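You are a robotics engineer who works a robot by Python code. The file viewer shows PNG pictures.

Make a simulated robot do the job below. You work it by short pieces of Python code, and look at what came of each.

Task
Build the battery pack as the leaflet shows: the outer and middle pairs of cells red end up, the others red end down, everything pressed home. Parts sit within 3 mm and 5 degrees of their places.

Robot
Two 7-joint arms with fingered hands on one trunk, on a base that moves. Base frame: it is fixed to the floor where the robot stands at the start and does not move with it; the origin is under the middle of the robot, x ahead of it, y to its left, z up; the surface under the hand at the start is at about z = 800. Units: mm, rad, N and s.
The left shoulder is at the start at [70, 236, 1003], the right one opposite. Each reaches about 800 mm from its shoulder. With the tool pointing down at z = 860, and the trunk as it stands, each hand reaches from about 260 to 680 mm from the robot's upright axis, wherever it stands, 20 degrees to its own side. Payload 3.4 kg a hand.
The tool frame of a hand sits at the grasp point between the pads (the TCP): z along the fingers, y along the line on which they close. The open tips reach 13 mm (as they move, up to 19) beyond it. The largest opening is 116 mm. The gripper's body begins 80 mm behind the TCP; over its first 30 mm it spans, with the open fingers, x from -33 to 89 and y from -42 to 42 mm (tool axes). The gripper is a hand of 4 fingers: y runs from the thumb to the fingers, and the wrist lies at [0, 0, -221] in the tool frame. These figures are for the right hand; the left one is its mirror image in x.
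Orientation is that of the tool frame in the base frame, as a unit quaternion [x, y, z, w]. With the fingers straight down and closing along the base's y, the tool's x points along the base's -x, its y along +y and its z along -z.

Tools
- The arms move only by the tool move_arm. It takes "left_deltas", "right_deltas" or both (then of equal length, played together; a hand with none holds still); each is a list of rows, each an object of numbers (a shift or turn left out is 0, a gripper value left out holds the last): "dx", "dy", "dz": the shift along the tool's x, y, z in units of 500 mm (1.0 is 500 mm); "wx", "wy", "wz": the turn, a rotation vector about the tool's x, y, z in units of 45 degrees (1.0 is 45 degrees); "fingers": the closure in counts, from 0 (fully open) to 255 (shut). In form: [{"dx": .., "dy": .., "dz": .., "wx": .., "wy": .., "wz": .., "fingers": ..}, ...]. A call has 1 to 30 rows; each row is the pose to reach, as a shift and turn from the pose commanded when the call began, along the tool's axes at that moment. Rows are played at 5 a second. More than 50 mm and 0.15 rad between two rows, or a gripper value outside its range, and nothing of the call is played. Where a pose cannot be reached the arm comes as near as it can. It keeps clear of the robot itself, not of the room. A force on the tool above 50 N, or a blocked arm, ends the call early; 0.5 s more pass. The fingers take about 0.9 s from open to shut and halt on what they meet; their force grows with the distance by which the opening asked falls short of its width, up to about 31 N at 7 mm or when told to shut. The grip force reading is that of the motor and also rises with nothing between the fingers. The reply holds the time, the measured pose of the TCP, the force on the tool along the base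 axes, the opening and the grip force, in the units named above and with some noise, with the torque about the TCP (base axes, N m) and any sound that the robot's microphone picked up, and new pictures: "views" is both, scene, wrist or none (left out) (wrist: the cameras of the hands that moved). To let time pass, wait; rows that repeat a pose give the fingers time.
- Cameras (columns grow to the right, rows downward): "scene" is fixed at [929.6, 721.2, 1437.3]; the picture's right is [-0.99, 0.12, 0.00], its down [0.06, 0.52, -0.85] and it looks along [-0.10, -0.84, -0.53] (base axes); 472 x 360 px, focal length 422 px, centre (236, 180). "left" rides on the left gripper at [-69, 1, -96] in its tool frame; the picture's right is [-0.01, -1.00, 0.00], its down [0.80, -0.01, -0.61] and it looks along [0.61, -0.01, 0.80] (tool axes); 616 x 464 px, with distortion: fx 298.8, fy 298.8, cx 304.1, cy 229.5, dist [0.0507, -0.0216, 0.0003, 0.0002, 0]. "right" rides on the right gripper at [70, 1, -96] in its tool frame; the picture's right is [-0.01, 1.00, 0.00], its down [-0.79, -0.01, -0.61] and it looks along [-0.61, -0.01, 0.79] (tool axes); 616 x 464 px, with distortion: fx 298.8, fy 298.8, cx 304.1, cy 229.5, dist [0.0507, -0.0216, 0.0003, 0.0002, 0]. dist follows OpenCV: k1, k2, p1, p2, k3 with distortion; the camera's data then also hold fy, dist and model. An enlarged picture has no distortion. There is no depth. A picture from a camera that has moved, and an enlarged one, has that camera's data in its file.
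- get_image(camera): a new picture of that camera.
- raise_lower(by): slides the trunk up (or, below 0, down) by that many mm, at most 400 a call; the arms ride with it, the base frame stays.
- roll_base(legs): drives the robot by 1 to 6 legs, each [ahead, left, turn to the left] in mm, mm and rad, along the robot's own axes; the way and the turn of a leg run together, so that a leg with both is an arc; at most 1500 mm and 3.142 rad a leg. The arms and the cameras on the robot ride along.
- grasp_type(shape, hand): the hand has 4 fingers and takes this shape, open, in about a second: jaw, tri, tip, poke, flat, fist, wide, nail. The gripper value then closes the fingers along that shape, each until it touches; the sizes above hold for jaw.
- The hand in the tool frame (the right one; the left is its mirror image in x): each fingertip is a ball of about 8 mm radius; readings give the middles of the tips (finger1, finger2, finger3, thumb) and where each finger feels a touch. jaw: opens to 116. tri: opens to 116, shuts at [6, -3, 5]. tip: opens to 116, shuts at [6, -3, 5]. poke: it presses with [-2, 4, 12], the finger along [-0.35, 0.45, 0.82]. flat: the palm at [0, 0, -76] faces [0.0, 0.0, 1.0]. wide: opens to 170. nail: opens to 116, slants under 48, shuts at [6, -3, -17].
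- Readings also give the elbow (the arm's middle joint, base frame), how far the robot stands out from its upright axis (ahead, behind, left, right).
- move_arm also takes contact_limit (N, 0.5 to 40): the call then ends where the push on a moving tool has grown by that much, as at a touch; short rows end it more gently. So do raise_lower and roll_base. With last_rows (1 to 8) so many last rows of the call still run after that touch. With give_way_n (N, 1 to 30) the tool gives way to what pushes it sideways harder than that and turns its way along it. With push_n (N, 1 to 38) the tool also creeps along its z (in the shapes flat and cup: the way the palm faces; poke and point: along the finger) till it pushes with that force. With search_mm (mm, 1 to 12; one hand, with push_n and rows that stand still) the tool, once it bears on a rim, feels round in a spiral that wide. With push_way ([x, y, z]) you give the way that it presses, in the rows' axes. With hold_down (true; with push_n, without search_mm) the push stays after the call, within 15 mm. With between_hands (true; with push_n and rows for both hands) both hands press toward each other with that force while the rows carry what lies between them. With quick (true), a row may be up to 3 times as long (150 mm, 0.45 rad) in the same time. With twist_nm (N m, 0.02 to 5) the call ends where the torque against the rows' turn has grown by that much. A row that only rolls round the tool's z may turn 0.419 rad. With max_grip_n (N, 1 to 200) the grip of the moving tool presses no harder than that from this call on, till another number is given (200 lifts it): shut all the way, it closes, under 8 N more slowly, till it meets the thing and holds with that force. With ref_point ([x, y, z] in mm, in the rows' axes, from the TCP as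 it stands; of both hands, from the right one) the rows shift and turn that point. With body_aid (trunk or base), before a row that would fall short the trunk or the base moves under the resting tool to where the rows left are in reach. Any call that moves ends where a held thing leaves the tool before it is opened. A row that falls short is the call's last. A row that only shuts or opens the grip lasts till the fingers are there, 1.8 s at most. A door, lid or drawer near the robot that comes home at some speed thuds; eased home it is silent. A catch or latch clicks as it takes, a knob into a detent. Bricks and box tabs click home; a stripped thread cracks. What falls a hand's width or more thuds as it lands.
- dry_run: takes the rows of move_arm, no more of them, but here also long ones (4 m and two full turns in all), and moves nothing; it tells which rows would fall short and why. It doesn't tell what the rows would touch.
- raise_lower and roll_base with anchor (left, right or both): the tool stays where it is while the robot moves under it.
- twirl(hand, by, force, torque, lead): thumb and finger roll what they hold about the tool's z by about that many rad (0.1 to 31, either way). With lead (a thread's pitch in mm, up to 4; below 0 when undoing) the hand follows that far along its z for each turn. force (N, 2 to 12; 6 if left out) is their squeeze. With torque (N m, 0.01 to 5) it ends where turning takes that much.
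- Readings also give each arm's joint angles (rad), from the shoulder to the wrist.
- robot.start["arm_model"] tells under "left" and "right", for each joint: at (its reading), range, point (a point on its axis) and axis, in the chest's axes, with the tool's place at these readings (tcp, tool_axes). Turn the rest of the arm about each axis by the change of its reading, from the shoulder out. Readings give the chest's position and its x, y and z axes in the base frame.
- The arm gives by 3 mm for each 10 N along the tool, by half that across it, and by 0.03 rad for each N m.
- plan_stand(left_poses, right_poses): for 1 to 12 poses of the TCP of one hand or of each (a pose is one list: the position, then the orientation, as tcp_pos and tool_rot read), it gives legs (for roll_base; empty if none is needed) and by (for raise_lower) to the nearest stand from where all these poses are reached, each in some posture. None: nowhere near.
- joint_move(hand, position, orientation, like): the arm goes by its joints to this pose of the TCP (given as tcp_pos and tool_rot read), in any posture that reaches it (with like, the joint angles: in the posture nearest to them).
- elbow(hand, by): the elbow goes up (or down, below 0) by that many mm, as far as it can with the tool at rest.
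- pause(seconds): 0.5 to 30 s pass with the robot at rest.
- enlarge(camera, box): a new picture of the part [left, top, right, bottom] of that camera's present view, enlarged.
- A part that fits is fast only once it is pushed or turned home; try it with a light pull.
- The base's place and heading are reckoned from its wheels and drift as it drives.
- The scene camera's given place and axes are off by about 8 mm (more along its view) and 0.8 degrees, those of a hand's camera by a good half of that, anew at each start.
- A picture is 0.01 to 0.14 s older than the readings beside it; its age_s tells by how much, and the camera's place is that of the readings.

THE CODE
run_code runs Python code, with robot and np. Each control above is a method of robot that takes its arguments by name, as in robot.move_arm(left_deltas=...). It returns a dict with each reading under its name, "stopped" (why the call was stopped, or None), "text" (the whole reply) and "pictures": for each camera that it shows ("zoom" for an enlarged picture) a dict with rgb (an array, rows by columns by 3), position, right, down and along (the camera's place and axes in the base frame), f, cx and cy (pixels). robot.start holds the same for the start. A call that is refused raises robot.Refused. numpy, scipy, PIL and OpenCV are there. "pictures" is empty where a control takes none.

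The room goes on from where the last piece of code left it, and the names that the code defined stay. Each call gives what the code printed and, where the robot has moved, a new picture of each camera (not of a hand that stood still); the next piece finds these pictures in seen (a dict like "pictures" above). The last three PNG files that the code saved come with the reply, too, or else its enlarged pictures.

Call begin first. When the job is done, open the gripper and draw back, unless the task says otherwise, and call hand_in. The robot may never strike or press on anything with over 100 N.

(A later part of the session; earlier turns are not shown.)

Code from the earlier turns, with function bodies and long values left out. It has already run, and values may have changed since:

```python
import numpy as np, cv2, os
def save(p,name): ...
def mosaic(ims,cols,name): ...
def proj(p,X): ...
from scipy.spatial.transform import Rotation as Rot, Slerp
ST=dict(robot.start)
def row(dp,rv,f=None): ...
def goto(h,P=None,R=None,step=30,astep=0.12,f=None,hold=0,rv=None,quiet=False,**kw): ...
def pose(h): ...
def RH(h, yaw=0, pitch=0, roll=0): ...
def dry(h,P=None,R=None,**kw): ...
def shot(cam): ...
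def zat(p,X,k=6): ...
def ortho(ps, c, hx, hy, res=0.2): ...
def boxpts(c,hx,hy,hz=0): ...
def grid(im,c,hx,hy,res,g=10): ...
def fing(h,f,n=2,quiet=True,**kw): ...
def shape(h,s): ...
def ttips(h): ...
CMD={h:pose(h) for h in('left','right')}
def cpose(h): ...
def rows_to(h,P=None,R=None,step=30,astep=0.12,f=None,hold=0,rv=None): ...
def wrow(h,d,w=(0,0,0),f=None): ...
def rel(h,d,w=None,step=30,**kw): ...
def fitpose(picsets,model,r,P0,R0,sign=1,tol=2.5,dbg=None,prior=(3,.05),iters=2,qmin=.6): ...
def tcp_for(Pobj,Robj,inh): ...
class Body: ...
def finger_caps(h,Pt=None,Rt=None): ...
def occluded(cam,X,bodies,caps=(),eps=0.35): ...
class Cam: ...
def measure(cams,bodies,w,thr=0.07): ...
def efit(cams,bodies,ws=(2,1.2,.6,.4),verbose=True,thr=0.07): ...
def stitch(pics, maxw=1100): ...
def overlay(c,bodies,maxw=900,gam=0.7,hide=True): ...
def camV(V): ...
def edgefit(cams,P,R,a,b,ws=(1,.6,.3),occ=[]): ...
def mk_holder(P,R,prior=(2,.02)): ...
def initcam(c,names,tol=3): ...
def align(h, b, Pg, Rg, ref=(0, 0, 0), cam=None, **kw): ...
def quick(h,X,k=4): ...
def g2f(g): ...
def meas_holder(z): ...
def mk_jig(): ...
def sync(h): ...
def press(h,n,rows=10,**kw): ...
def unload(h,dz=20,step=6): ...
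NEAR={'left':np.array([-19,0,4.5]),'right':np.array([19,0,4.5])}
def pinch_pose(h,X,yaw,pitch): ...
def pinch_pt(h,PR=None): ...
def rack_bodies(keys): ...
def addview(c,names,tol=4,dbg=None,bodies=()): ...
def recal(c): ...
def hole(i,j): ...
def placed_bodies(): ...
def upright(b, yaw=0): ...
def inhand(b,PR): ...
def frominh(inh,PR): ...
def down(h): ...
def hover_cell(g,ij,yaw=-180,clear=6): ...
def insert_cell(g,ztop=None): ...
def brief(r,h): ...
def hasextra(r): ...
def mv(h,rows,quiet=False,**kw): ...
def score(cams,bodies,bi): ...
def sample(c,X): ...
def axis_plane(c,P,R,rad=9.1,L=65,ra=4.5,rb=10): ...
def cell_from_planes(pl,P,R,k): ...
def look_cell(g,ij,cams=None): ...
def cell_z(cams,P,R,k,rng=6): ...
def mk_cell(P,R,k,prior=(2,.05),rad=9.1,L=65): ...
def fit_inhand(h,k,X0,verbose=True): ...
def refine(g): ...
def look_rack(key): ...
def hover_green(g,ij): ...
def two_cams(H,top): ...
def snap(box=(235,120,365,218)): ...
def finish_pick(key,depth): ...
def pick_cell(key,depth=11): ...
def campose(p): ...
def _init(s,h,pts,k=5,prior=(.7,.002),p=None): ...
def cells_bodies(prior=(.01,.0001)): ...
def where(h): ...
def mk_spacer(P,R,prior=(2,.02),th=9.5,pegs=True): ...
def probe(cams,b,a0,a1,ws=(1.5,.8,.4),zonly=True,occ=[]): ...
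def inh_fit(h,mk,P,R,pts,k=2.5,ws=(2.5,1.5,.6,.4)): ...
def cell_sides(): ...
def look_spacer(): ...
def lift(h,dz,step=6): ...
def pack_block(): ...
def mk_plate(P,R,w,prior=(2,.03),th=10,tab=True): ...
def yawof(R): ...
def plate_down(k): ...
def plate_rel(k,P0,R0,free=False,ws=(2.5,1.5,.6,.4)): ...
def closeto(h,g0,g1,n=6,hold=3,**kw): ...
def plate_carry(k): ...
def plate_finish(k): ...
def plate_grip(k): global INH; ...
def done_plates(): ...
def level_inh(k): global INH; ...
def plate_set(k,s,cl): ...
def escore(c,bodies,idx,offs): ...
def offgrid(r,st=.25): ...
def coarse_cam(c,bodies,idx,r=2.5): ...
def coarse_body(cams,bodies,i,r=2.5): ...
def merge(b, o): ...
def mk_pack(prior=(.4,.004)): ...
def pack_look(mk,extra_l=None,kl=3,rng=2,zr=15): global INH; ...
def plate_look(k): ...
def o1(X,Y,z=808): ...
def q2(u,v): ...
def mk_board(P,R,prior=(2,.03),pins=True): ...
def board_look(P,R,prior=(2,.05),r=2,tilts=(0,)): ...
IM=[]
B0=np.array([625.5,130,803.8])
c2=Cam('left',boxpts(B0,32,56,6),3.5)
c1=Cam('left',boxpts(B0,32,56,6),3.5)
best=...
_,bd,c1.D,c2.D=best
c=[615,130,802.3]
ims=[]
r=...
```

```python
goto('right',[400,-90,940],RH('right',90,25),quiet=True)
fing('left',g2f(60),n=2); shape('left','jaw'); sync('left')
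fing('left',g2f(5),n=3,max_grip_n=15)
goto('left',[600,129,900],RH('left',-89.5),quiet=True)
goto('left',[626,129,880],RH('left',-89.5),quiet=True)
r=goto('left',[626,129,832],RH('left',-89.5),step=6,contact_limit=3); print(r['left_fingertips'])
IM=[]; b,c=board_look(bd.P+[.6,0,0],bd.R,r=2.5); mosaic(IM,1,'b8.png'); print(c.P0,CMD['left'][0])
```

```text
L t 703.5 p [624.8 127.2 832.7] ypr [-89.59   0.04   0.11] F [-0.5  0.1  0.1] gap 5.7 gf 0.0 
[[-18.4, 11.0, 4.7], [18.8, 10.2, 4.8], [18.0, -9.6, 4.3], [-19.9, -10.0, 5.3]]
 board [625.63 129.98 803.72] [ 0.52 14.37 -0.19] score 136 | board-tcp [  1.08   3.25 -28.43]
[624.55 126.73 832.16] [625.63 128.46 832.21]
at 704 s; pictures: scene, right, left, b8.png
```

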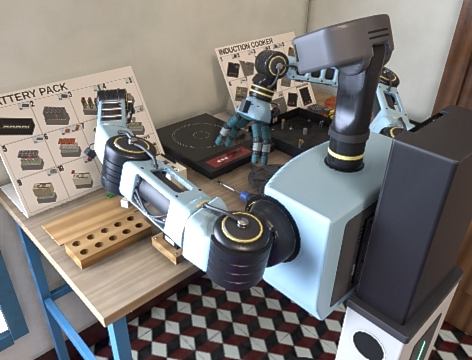

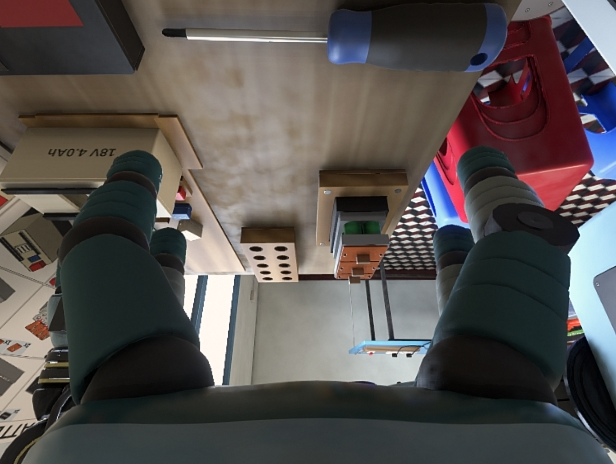

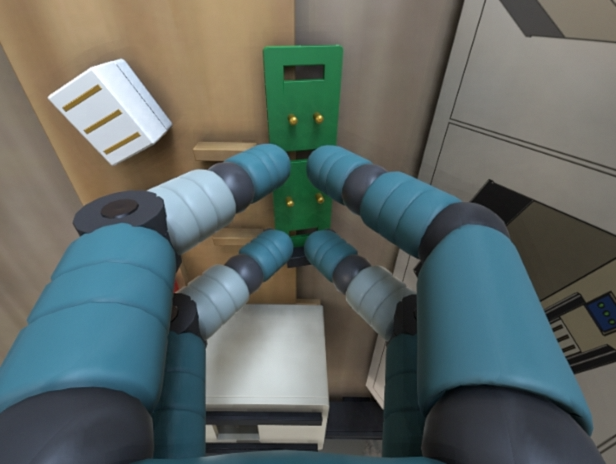

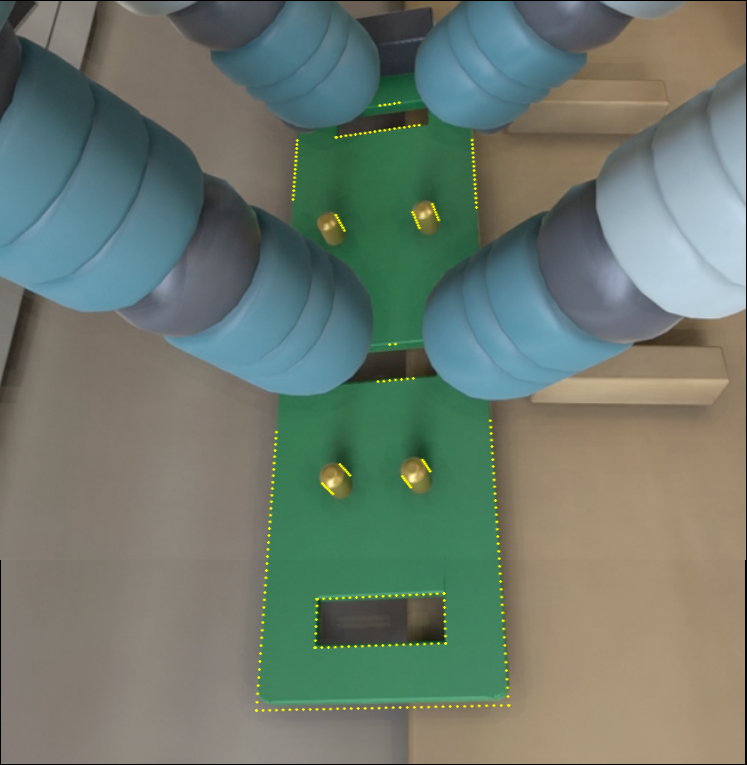

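```python
IM=[]
rel('left',[1.4,0.8,-9],step=3,alpha=0,contact_limit=2.5)
r=rel('left',[0,0,-8],step=.8,alpha=0,contact_limit=2.5); print(r.get('left_touch'))
b,c=board_look([625.6,130.5,804.5],Rot.from_euler('z',.5,degrees=True),r=2.5,tilts=(0,7,14)); mosaic(IM,1,'b9.png')
```

```text
L t 704.7 p [627.6 129.4 822.7] ypr [-89.48  -0.     0.  ] F [-0.5 -0.5  0.7] gap 5.7 gf 0.1 
   L t 706.6 p [626.9 128.9 821.3] ypr [-89.48  -0.     0.  ] F [-0.6  0.6  1.1] gap 5.7 gf 0.1 STOP: stopped in row 7 (left hand): the force on the tool changed by as much
[[-18.0, 11.4, 13.7], None, None, None]
 board [624.37 130.6  804.04] [ 0.66  1.32 -0.01] score 115 | board-tcp [ -1.55   1.64 -16.16]
at 707 s; pictures: scene, left, b9.png
```

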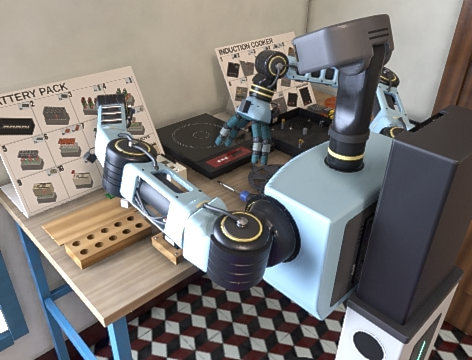

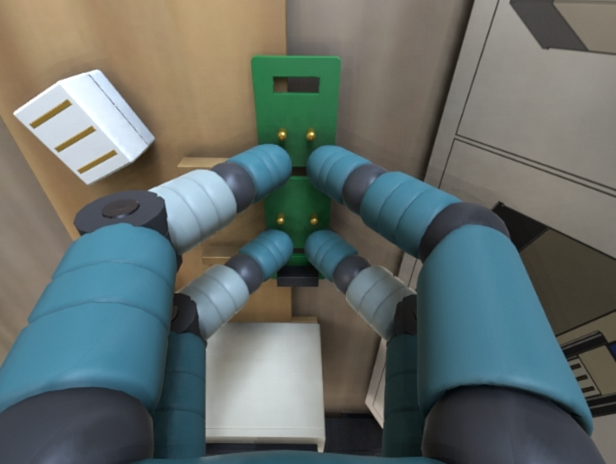

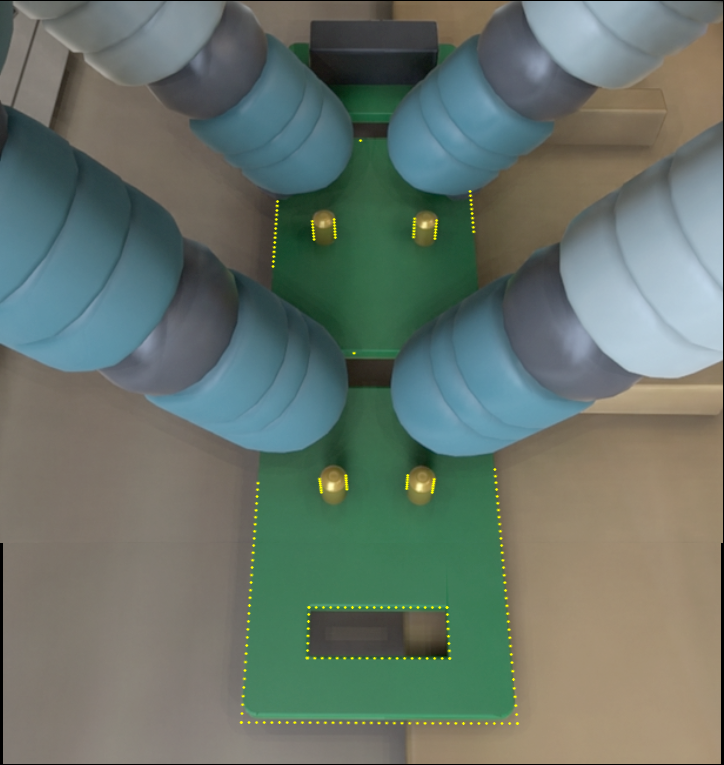

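```python
IM=[]
def drag(h,d,n=3,step=2.5):
    R=CMD[h][1]; k=int(np.ceil(np.linalg.norm(d)/step)); dl=R.inv().apply(d); dl[2]=0
    rows=[row([0,0,0],[0,0,0])]*3+[row(dl*i/k,[0,0,0]) for i in range(1,k+1)]
    r=mv(h,rows,push_n=n); print(r.get(h+'_touch')); return r
r=drag('left',np.array([-1,25,0]))
b,c=board_look([623.5,153,804.5],Rot.from_euler('z',.5,degrees=True),r=3.5); mosaic(IM,1,'b10.png')
```

```text
L t 710.0 p [624.3 152.2 819.6] ypr [-89.48  -0.11   0.04] F [-0.2 -1.3  4. ] gap 6.2 gf 0.1 
[[-17.6, 11.3, 13.9], [19.1, 12.4, 13.9], None, None]
 board [624.41 152.2  804.6 ] [-0.11  0.2   0.05] score 102 | board-tcp [ -0.94  -2.23 -15.97]
at 710 s; pictures: scene, left, b10.png
```

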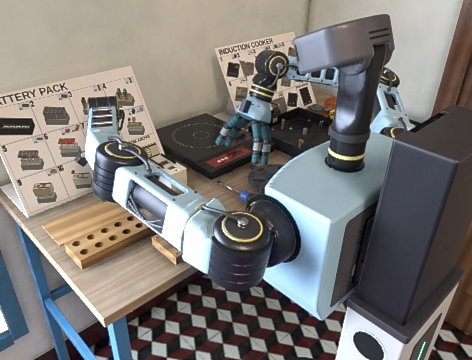

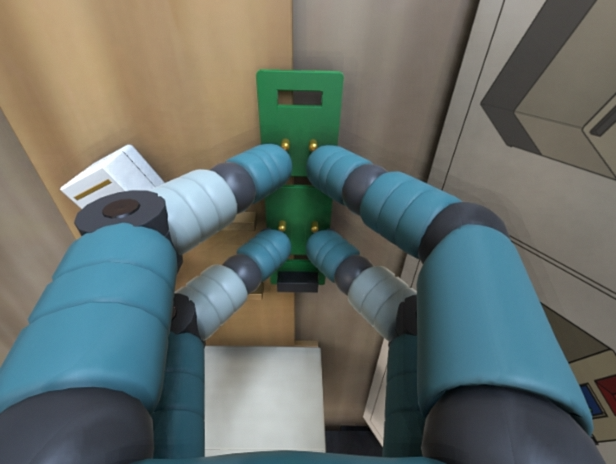

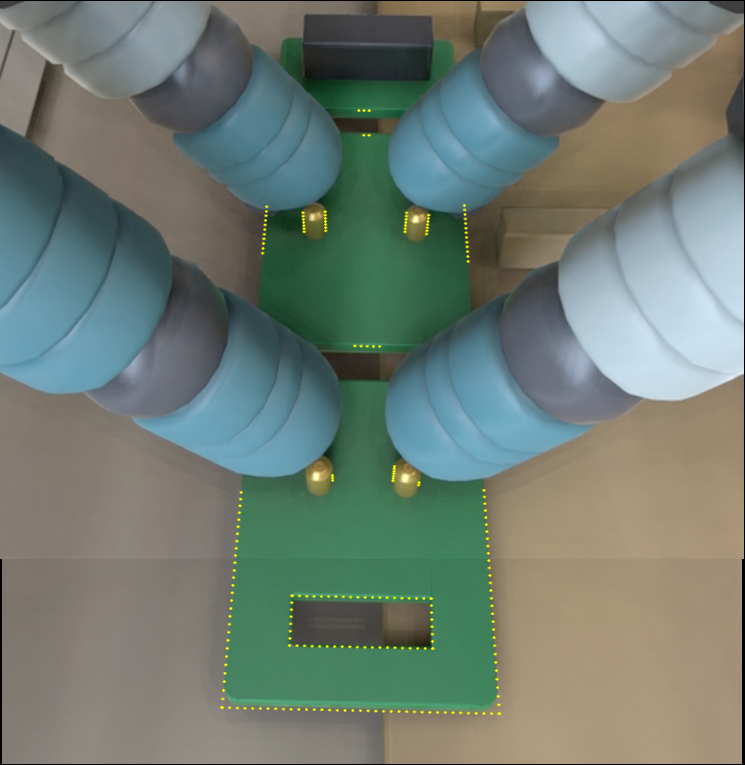

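```python
IM=[]
r=drag('left',np.array([0,55,0]),n=2.5)
Pt=campose(shot('left'))[0]
b,c=board_look(Pt+[-1,-2.2,-16],Rot.identity(),r=3)
r=drag('left',np.array([-14,22,0]),n=2.5)
Pt=campose(shot('left'))[0]
b,c=board_look(Pt+[0,-2.2,-16],Rot.identity(),r=3); mosaic(IM,2,'b11.png')
```

```text
L t 715.5 p [624.6 209.7 819.7] ypr [-89.48  -0.     0.  ] F [-0.6  0.2  2.4] gap 5.6 gf 0.1 
[None, [16.7, 11.2, 14.2], [16.6, -9.7, 13.5], None]
 board [624.69 207.13 803.99] [ 0.02  1.32 -0.05] score 85 | board-tcp [ -0.75  -2.31 -16.1 ]
   L t 718.9 p [611.4 230.  819. ] ypr [-89.7   -0.04   0.25] F [ 2.  -2.   5.1] gap 3.5 gf 0.1 
[None, None, [19.4, -11.7, 14.2], [-20.5, -12.4, 11.9]]
 board [612.8  229.6  803.71] [0.81 0.84 0.2 ] score 45 | board-tcp [  1.75  -1.66 -16.75]
at 719 s; pictures: scene, left, b11.png
```

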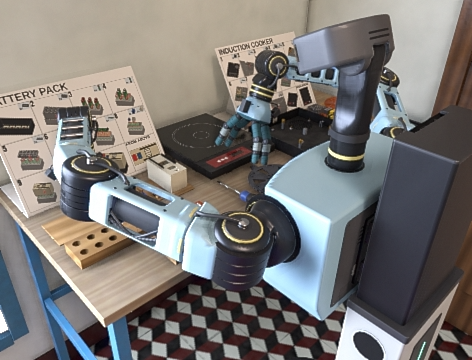

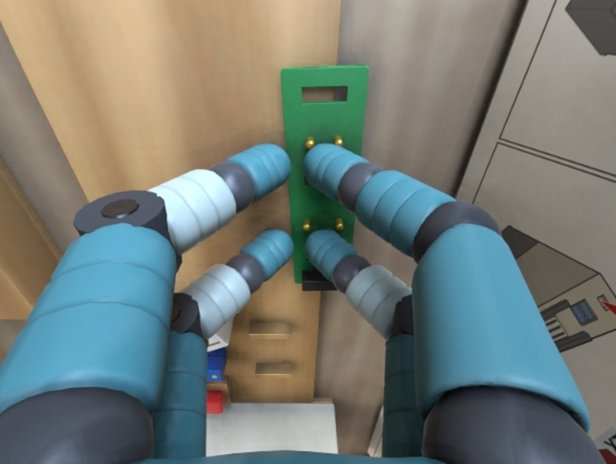

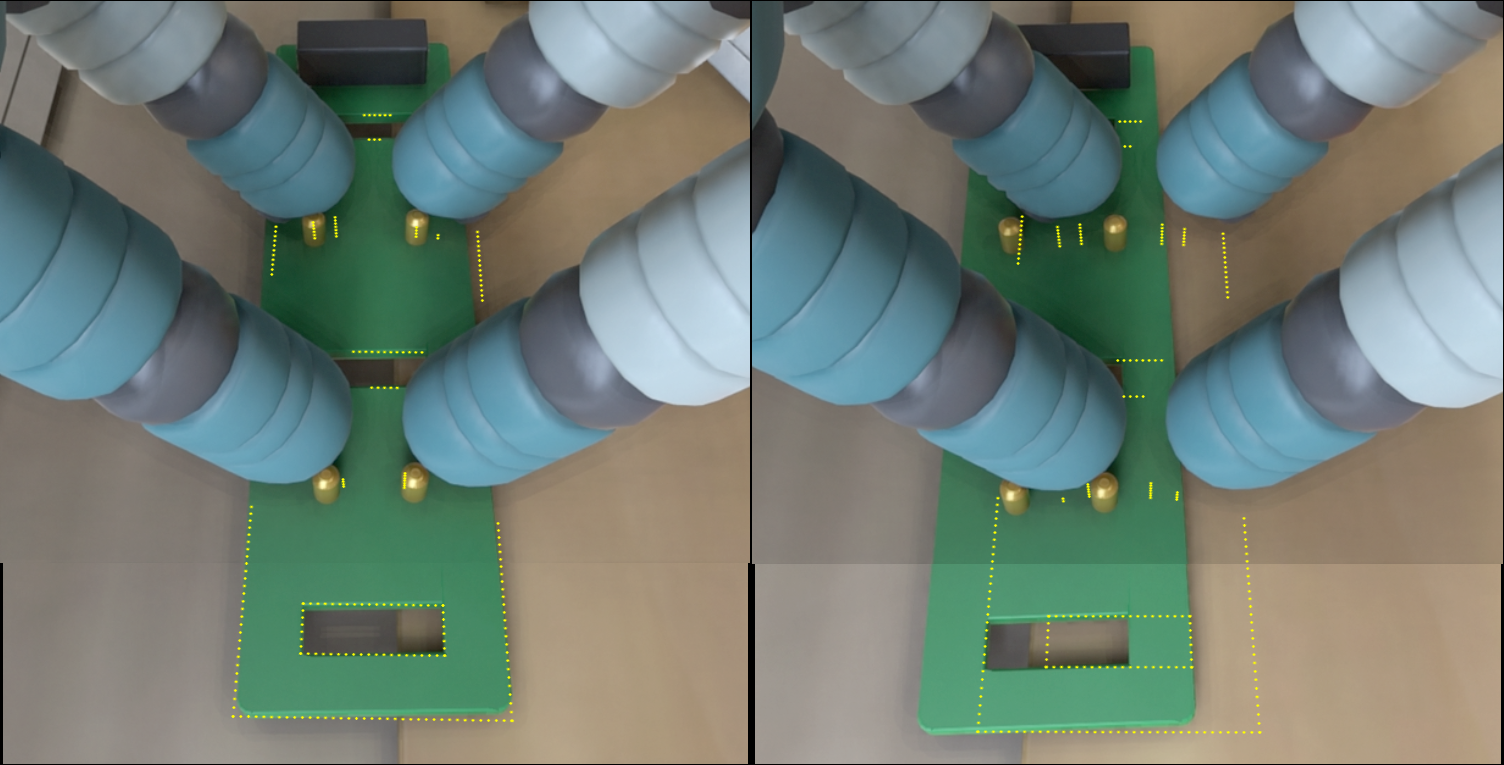

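```python
IM=[]
r=drag('left',np.array([-17,32,0]),n=1.5)
lift('left',40,step=8)
Pt=campose(shot('left'))[0]; fing('left',g2f(60),n=3)
c=Cam('left',boxpts([Pt[0]+8,Pt[1],805],35,60),2.5,prior=(.001,.00001)); cc=[Pt[0]+8,Pt[1],805.2]
save(grid(ortho(c.all(),cc,35,60,.12),cc,35,60,.12),'b12.png')
```

```text
L t 723.5 p [595.4 263.9 820.6] ypr [-89.48   0.04   0.11] F [1.5 0.4 3.2] gap 4.7 gf 0.1 
[None, None, [18.4, -10.7, 12.4], [-23.2, -11.8, 13.9]]
   L t 725.5 p [594.2 261.9 860. ] ypr [-89.48  -0.     0.  ] F [ 1.2 -0.2 -0.3] gap 4.6 gf 0.1
at 727 s; pictures: scene, left, b12.png
```

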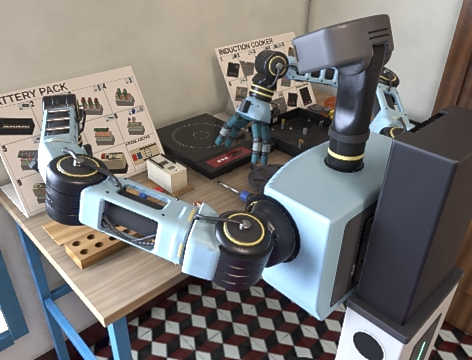

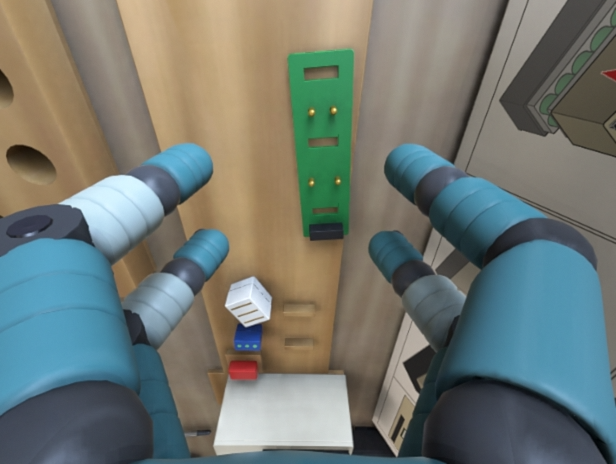

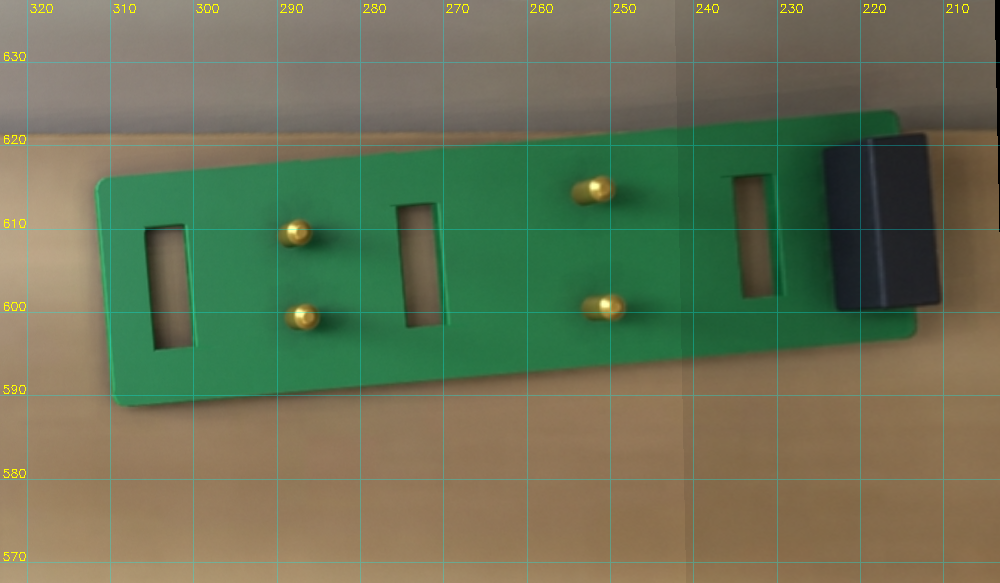

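```python
IM=[]
b,c=board_look([606.7,262.2,805.2],Rot.from_euler('z',4.9,degrees=True),r=2)
r=fing('left',g2f(44),n=3); tips=np.array(r['left_fingertips']); print(tips)
off=CMD['left'][0]-c.P0
G=b.W([7+10.5,7.65,0]); Rg=RH('left',-85); Pg=G+Rg.apply([0,30,0])+off*[1,1,0]; Pg[2]=830
goto('left',Pg,Rg,step=10,contact_limit=3)
r=rel('left',[0,0,-8.3],step=1.2,contact_limit=2,alpha=0)
if r['stopped']: rel('left',[0,0,1.2],alpha=0)
r=rel('left',[-18,-1.5,0],step=1.5,contact_limit=3,alpha=0); print(r.get('left_touch'))
IM.append(quick('left',[598,262,805],1.6))
rel('left',[4,0,0],quiet=True); rel('left',[0,0,35],step=10,quiet=True)
cc=[595,262,805.2]; c=Cam('left',boxpts(cc,35,60),2.5,prior=(.001,.00001))
IM.append(grid(ortho(c.all(),cc,35,60,.14),cc,35,60,.14)); mosaic(IM[1:],2,'b13.png')
```

```text
board [606.69 261.78 803.15] [ 4.94  0.51 -0.53] score 246 | board-tcp [ 11.38  -1.39 -55.76]
[[-19.2  29.7   4.8]
 [ 18.8  30.8   4.2]
 [ 18.6 -29.5   5.2]
 [-19.3 -29.4   4.2]]
   L t 730.1 p [591.8 267.  828.5] ypr [-85.09  -0.01  -0.36] F [-0.8 -0.7  0.1] gap 44.4 gf 0.1 
   L t 731.9 p [594.2 268.  821.1] ypr [-85.09   0.03  -0.25] F [ 0.6 -0.2 -0.6] gap 44.4 gf 0.1 
   L t 734.9 p [575.1 265.7 822.1] ypr [-85.09   0.03  -0.25] F [0.3 0.2 0.4] gap 44.4 gf 0.0 
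None
at 737 s; pictures: scene, left, b13.png
```

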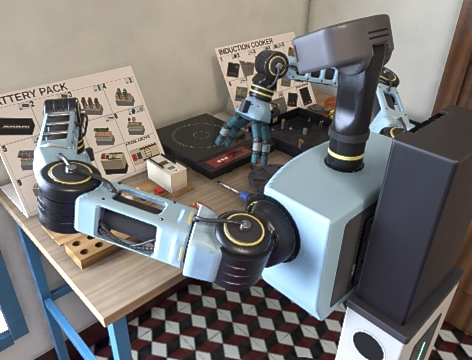

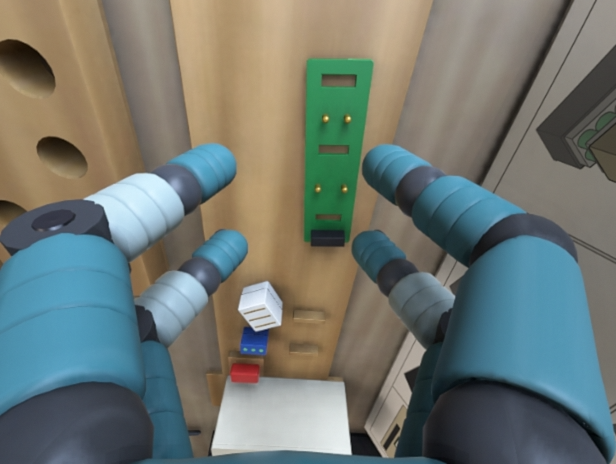

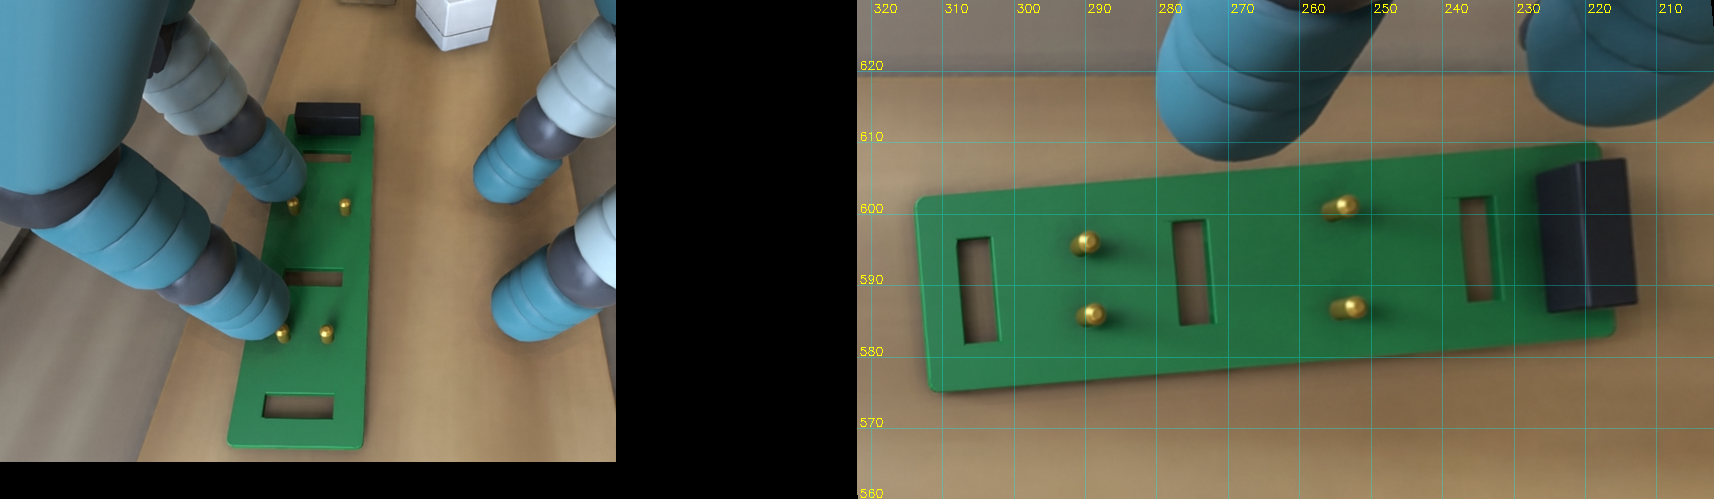

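```python
import inspect
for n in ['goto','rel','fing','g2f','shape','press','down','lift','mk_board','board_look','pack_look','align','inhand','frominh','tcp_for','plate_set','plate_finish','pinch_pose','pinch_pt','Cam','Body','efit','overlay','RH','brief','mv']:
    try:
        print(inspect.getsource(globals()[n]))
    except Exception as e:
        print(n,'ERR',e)
print(pose('left'),pose('right'))
```

```text
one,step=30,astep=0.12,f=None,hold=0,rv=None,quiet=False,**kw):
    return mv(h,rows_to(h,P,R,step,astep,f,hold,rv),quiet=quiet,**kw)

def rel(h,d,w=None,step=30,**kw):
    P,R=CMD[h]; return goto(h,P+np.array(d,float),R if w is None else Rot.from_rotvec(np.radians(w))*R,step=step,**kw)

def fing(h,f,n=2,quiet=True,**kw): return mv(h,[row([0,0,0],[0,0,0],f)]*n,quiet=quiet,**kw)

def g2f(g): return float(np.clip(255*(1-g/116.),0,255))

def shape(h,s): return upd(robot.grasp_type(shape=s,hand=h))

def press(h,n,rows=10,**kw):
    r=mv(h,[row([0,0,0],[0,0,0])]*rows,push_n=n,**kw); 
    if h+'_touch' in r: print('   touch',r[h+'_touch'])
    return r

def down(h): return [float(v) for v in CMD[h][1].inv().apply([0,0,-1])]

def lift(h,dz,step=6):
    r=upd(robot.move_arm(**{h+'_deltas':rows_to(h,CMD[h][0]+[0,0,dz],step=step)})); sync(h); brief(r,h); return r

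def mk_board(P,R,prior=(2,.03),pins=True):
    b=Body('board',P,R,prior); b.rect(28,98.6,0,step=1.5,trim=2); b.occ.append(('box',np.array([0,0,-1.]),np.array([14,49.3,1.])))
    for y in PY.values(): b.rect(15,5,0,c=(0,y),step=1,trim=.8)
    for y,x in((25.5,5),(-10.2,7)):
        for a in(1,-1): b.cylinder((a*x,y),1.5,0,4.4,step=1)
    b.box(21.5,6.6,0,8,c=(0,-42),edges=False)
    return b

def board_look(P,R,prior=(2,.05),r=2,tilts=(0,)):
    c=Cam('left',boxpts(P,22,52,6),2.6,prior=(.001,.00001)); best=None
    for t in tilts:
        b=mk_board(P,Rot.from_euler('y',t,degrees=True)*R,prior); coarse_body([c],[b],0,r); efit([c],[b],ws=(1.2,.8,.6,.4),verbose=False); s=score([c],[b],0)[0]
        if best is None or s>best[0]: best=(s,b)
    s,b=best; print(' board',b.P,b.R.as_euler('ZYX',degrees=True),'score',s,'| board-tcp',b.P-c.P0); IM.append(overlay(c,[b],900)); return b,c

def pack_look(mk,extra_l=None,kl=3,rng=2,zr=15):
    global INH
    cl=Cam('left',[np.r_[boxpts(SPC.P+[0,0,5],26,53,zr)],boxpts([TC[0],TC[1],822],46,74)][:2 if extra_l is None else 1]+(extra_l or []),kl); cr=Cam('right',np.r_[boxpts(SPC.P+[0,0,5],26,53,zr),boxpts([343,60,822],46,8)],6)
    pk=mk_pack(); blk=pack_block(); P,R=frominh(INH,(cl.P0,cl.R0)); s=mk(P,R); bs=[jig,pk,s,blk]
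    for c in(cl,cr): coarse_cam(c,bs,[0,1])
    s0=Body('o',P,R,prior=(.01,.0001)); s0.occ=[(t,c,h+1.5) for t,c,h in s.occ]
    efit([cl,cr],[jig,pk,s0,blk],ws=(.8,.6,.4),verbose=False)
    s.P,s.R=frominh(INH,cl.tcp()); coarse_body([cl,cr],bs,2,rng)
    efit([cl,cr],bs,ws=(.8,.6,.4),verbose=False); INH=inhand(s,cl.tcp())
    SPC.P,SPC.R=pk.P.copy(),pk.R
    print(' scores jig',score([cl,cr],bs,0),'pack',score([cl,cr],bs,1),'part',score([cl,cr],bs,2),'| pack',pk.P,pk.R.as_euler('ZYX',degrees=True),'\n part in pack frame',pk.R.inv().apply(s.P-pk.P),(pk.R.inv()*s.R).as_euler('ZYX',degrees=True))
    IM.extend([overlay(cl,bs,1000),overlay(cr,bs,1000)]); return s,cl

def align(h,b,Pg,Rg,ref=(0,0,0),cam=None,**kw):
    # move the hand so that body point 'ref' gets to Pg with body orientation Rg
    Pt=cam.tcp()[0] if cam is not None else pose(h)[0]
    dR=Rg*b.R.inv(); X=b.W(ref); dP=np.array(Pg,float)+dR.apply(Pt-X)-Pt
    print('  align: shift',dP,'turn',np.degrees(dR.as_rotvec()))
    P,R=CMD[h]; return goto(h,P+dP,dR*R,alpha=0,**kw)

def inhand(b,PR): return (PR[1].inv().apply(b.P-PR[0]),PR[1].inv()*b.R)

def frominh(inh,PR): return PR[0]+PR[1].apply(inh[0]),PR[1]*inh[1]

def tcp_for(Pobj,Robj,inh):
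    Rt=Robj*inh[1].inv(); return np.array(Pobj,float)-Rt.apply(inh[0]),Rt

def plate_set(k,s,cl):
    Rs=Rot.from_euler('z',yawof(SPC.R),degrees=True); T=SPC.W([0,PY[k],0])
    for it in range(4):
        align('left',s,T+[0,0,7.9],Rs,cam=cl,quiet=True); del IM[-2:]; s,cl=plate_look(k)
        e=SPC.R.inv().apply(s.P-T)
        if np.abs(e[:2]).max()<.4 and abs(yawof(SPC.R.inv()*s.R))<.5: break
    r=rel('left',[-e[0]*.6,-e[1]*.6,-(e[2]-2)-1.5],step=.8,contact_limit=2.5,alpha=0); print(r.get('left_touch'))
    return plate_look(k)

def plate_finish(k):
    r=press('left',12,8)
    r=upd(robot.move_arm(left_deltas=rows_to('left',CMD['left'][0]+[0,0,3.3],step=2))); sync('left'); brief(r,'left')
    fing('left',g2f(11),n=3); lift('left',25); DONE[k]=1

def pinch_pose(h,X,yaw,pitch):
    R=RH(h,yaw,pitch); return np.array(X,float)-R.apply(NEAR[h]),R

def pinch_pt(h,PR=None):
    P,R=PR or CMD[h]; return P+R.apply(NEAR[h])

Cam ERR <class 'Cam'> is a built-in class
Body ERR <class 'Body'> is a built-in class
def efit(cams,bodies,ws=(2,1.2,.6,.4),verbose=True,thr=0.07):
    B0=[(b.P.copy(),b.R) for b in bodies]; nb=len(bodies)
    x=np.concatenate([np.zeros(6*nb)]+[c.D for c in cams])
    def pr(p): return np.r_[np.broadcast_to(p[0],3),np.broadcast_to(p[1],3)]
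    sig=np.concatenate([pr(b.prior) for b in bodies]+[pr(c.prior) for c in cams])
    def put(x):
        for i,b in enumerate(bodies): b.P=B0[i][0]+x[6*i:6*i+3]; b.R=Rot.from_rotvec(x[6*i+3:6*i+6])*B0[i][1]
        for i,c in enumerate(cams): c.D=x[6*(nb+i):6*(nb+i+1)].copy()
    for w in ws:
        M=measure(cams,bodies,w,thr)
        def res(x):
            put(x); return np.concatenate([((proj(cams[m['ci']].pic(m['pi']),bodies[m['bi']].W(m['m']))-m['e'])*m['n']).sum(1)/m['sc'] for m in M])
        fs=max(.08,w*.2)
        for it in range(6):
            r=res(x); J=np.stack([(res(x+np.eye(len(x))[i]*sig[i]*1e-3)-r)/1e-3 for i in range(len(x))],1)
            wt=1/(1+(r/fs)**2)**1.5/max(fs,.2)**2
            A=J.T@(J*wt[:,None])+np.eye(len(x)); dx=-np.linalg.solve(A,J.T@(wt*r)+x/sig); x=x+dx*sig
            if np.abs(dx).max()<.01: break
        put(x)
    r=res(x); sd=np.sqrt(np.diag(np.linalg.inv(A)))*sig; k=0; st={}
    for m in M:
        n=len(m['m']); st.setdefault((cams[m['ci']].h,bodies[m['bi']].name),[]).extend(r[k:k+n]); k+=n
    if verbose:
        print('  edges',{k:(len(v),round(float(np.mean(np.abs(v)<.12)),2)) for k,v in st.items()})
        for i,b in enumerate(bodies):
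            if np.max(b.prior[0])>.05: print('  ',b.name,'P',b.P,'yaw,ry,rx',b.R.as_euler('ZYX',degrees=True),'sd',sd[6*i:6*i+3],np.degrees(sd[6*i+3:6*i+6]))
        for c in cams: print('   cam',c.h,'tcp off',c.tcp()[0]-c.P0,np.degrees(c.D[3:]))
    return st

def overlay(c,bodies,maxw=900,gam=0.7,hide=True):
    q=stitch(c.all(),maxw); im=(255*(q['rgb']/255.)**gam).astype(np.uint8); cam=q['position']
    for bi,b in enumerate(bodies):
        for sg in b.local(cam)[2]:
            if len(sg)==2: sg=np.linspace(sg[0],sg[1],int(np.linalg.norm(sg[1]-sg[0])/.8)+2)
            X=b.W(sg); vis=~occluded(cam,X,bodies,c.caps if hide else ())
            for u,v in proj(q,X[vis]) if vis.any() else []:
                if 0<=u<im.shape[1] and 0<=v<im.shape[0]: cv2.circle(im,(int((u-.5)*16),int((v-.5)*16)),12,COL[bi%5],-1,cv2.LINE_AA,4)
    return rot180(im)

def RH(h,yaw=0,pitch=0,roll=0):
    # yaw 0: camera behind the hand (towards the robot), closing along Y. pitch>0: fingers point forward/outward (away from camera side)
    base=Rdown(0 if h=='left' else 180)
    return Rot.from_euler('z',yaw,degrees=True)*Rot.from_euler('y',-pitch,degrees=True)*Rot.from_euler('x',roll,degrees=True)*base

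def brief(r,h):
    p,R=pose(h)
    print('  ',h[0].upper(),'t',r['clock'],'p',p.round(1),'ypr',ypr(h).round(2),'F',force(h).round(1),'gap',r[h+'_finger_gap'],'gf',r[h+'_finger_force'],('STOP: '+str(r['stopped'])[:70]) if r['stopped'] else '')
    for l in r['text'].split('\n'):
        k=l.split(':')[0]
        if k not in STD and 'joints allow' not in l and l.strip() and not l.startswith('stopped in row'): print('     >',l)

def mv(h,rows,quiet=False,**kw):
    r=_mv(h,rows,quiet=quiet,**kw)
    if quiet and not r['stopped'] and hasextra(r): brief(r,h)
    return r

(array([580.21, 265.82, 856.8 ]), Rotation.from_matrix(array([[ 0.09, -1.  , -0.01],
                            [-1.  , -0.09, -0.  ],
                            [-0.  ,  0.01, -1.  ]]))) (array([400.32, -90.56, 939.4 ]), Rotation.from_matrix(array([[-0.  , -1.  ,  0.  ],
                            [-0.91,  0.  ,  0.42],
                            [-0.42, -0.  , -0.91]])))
at 737 s; pictures: none, as the robot has not moved
```

```python
IM=[]
bd,c=board_look([593,264.5,805],Rot.from_euler('z',4.7,degrees=True))
mosaic(IM,1,'a.png') if True else None
print(NEAR)
p=robot.get_image(camera='left')['pictures']['left']
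from PIL import Image
Image.fromarray(np.ascontiguousarray(p['rgb'][::-1,::-1])).resize((1232,928)).save('b.png')
```

```text
board [592.95 263.93 802.98] [ 4.65  1.49 -0.22] score 251 | board-tcp [ 15.62  -2.49 -52.57]
{'left': array([-19. ,   0. ,   4.5]), 'right': array([19. ,  0. ,  4.5])}
at 737 s; pictures: a.png, b.png
```

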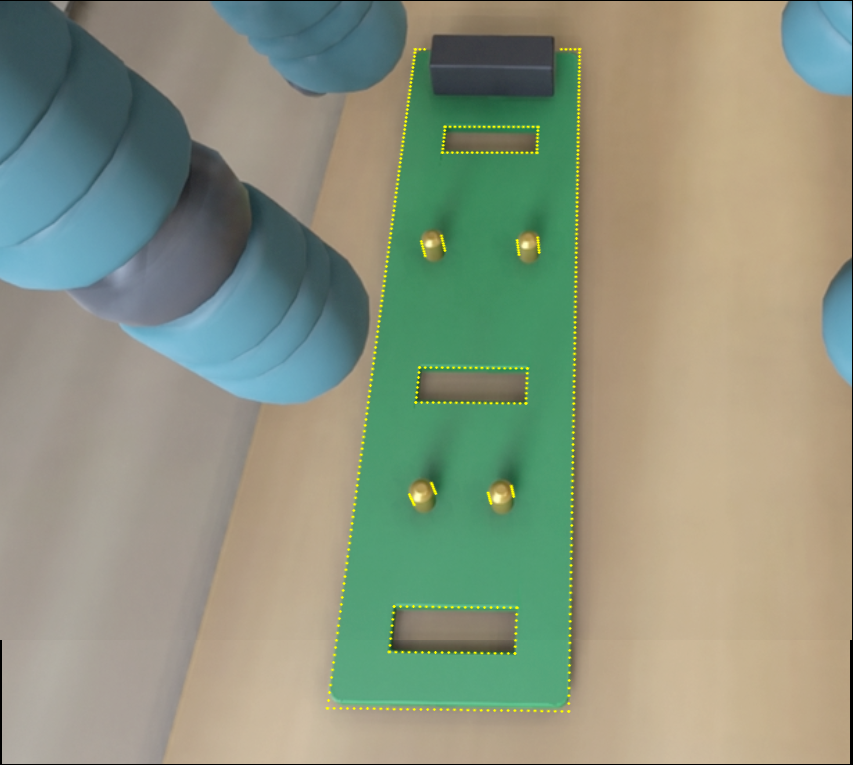

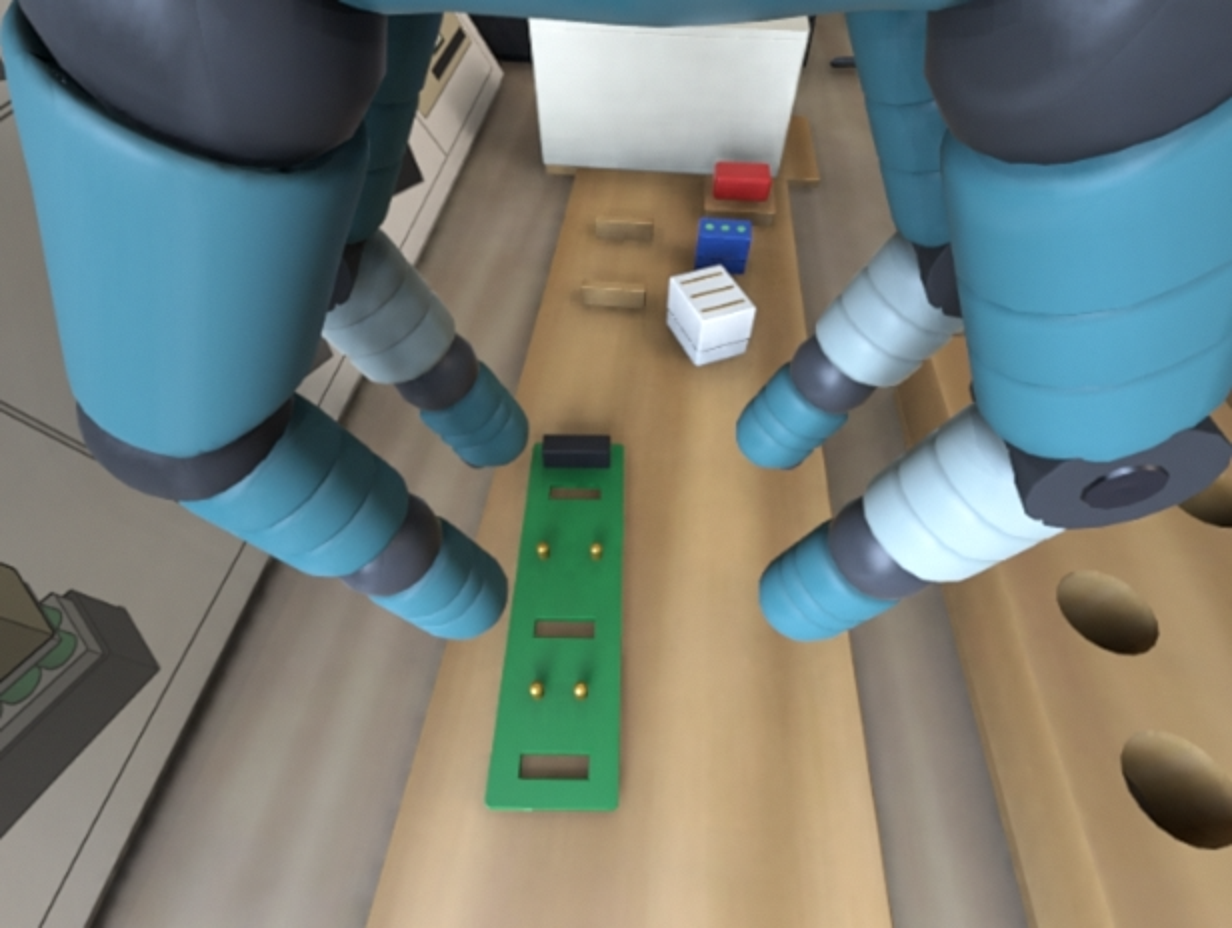

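```python
r=shape('left','nail'); sync('left'); brief(r,'left')
r=fing('left',g2f(36),n=4,quiet=False); print(r['text'])
Rb=Rot.from_euler('z',4.65,degrees=True); Pb=np.array([593,264,805.])
G=Pb+Rb.apply([0,4,0])
goto('left',[G[0],G[1],830],RH('left',-90+4.65,0),step=10)
IM=[]
bd,c=board_look(Pb,Rb)
p=robot.get_image(camera='left')['pictures']['left']
Image.fromarray(np.ascontiguousarray(p['rgb'][::-1,::-1])).resize((1232,928)).save('b.png')
mosaic(IM,1,'a.png')
print(ST.get('left_fingertips'), [k for k in ST if 'left' in k])
```

```text
L t 737.8 p [580.2 265.8 856.8] ypr [-85.09  -0.01  -0.36] F [ 0.1 -0.2 -0.2] gap 115.9 gf 0.1 
   L t 739.9 p [580.2 265.8 856.8] ypr [-85.09  -0.01  -0.36] F [-0.5  0.3 -0.4] gap 35.4 gf 0.2 
clock: 739.9
left_tcp_pos: [1175.4, -143.5, 856.8]
left_tool_rot: [-0.352, 0.936, 0.003, -0.001]
left_ft_force: [-0.1, 0.6, -0.4]
left_mean force: [-0.19, 0.03, 0.01]
left_torque: [0.01, 0.02, 0.03]
left_finger_gap: 35.4
left_finger_force: 0.2
left_shape: nail
left_fingertips: [[-18.7, 24.6, -17.2], [19.5, 25.5, -17.0], [19.2, -24.9, -17.2], [-17.9, -24.8, -17.9]]
left_joint angles: [1.836, 0.679, -1.778, 1.197, -1.365, 1.611, 0.586]
left_elbow: [1108.3, 158.0, 1063.8]
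right_tcp_pos: [781.7, -209.5, 939.4]
right_tool_rot: [-0.303, 0.928, 0.066, 0.207]
right_ft_force: [-1.0, 0.4, 0.4]
right_mean force: [0.21, 0.24, -0.01]
right_torque: [0.01, -0.02, -0.03]
right_finger_gap: 115.7
right_finger_force: 0.0
right_shape: jaw
right_fingertips: [[18.7, 65.6, 5.1], [-18.7, 66.0, 4.6], [-19.2, -65.5, 4.6], [18.8, -65.6, 4.3]]
right_joint angles: [1.89, 0.944, -1.489, 2.035, -1.066, 1.386, 1.138]
right_elbow: [410.2, -292.9, 1066.8]
left joints allow a turn about the tool's z of: [3.491, -2.443]
trunk travel left (down, up): [-514.0, 426.0]
robot x, y, heading: [617.7, 166.6, -0.937]
stands out: [653.0, 263.0, 455.0, 505.0]
chest position: [621.6, 162.5, 1007.4]
chest axes: [[0.5922, -0.8058, -0.003], [0.8058, 0.5922, -0.0001], [0.0018, -0.0024, 1.0]]
   L t 741.0 p [591.2 269.7 828.6] ypr [-85.09   0.08   0.21] F [ 0.1 -0.1 -0.1] gap 35.4 gf 0.1 
 board [594.94 263.17 803.02] [ 4.63  0.68 -0.27] score 265 | board-tcp [  3.22  -5.57 -25.11]
[[-18.7, 24.6, -17.2], [19.5, 25.5, -17.0], [19.2, -24.9, -17.2], [-17.9, -24.8, -17.9]] ['left_tcp_pos', 'left_tool_rot', 'left_ft_force', 'left_torque', 'left_finger_gap', 'left_finger_force', 'left_shape', 'left_fingertips', 'left_joint angles', 'left_elbow', 'trunk travel left (down, up)', "left joints allow a turn about the tool's z of", 'left_mean force', 'left_touch', 'stopped in row 9 (left hand)', 'stopped in row 5 (left hand)', 'stopped in row 11 (left hand)', 'stopped in row 7 (left hand)', 'stopped in row 4 (left hand)', 'stopped in row 3 (left hand)', 'stopped in row 8 (left hand)', 'stopped in row 14 (left hand)', 'stopped in row 6 (left hand)']
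at 741 s; pictures: scene, left, b.png, a.png
```

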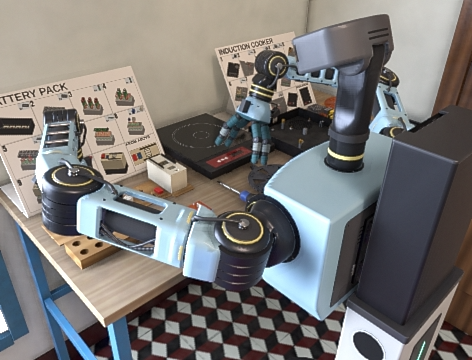

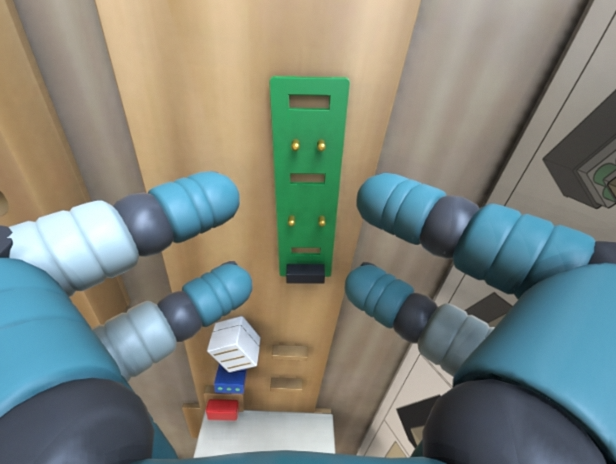

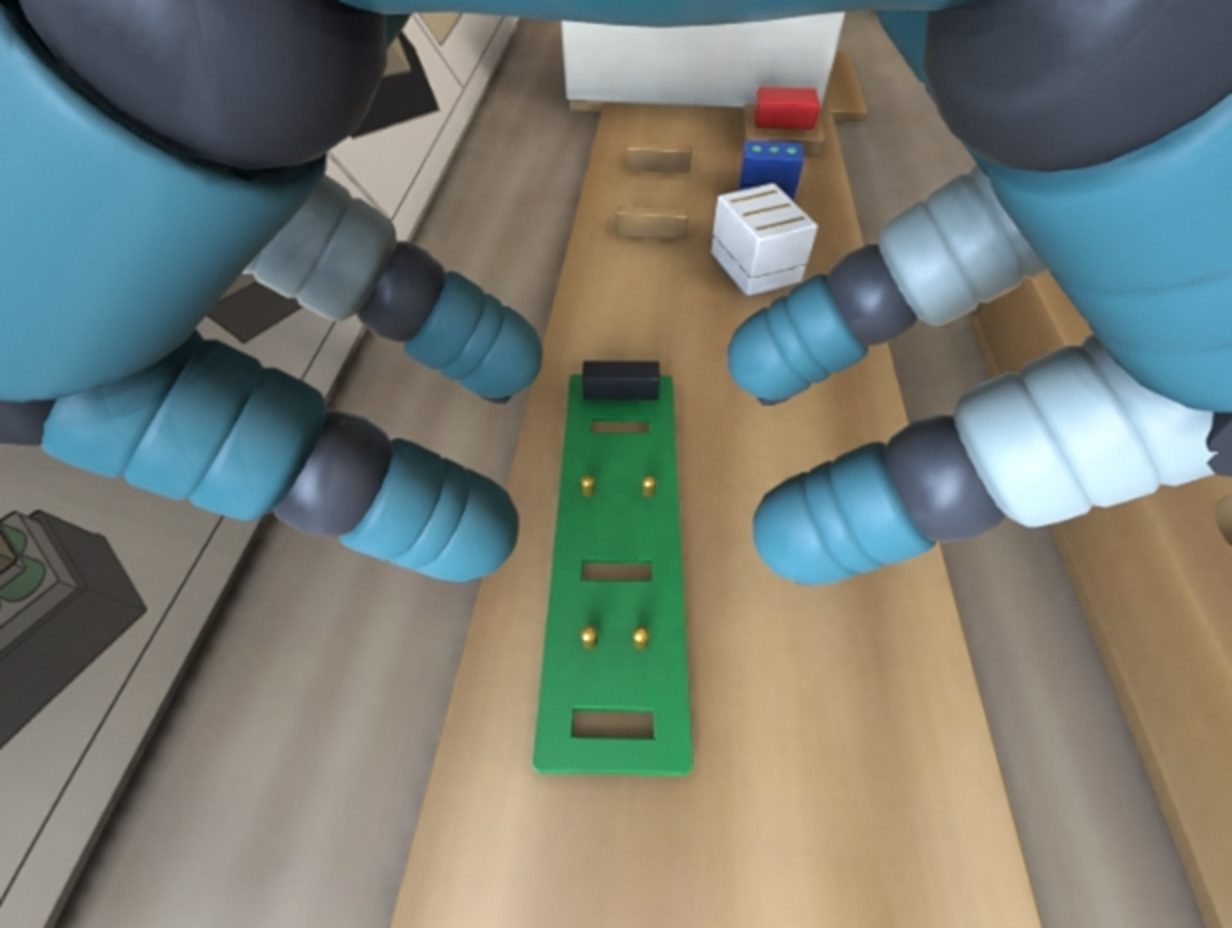

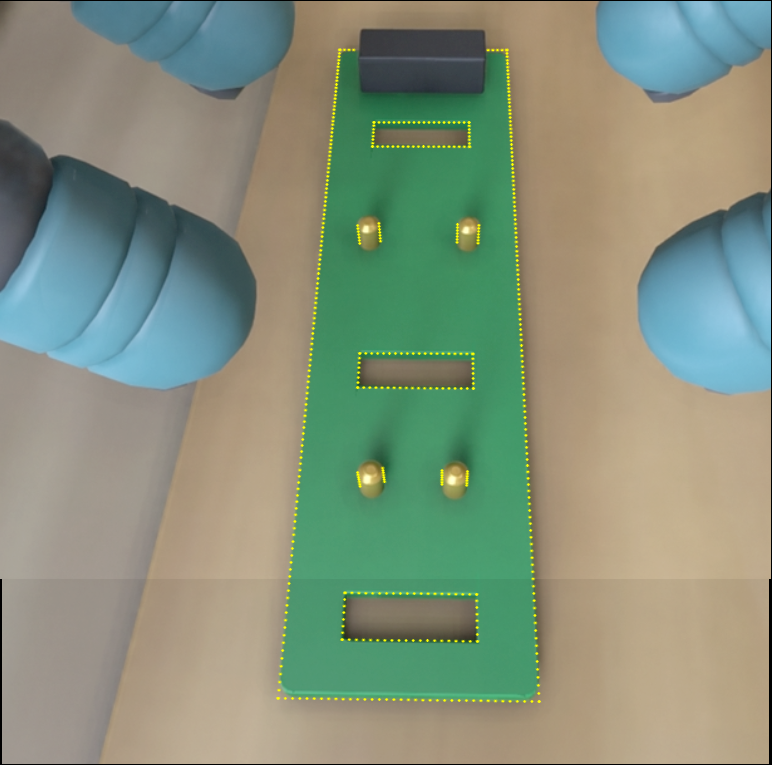

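```python
fing('left',g2f(28),n=3)
def board_center(bd,c,z,yrel=2):
    T=bd.W([0,yrel,0]); d=T-c.P0; d[2]=z-CMD['left'][0][2]
    return goto('left',CMD['left'][0]+d,RH('left',-90+yawof(bd.R),0),step=5,alpha=0)
board_center(bd,c,806)
IM=[]
bd,c=board_look(bd.P+[0,0,1],bd.R)
print(ST['left_fingertips'])
p=robot.get_image(camera='left')['pictures']['left']
Image.fromarray(np.ascontiguousarray(p['rgb'][::-1,::-1])).resize((1232,928)).save('b.png')
mosaic(IM,1,'a.png')
```

```text
L t 743.3 p [594.1 264.9 807. ] ypr [-85.46   0.19   0.17] F [0.1 0.6 0.6] gap 28.1 gf 0.0 
 board [593.6  263.83 803.28] [ 4.71  0.37 -0.17] score 268 | board-tcp [-0.66 -1.52 -2.58]
[[-18.8, 21.9, -18.1], [19.0, 22.2, -18.4], [18.7, -22.7, -18.2], [-18.1, -21.6, -17.3]]
at 743 s; pictures: scene, left, b.png, a.png
```

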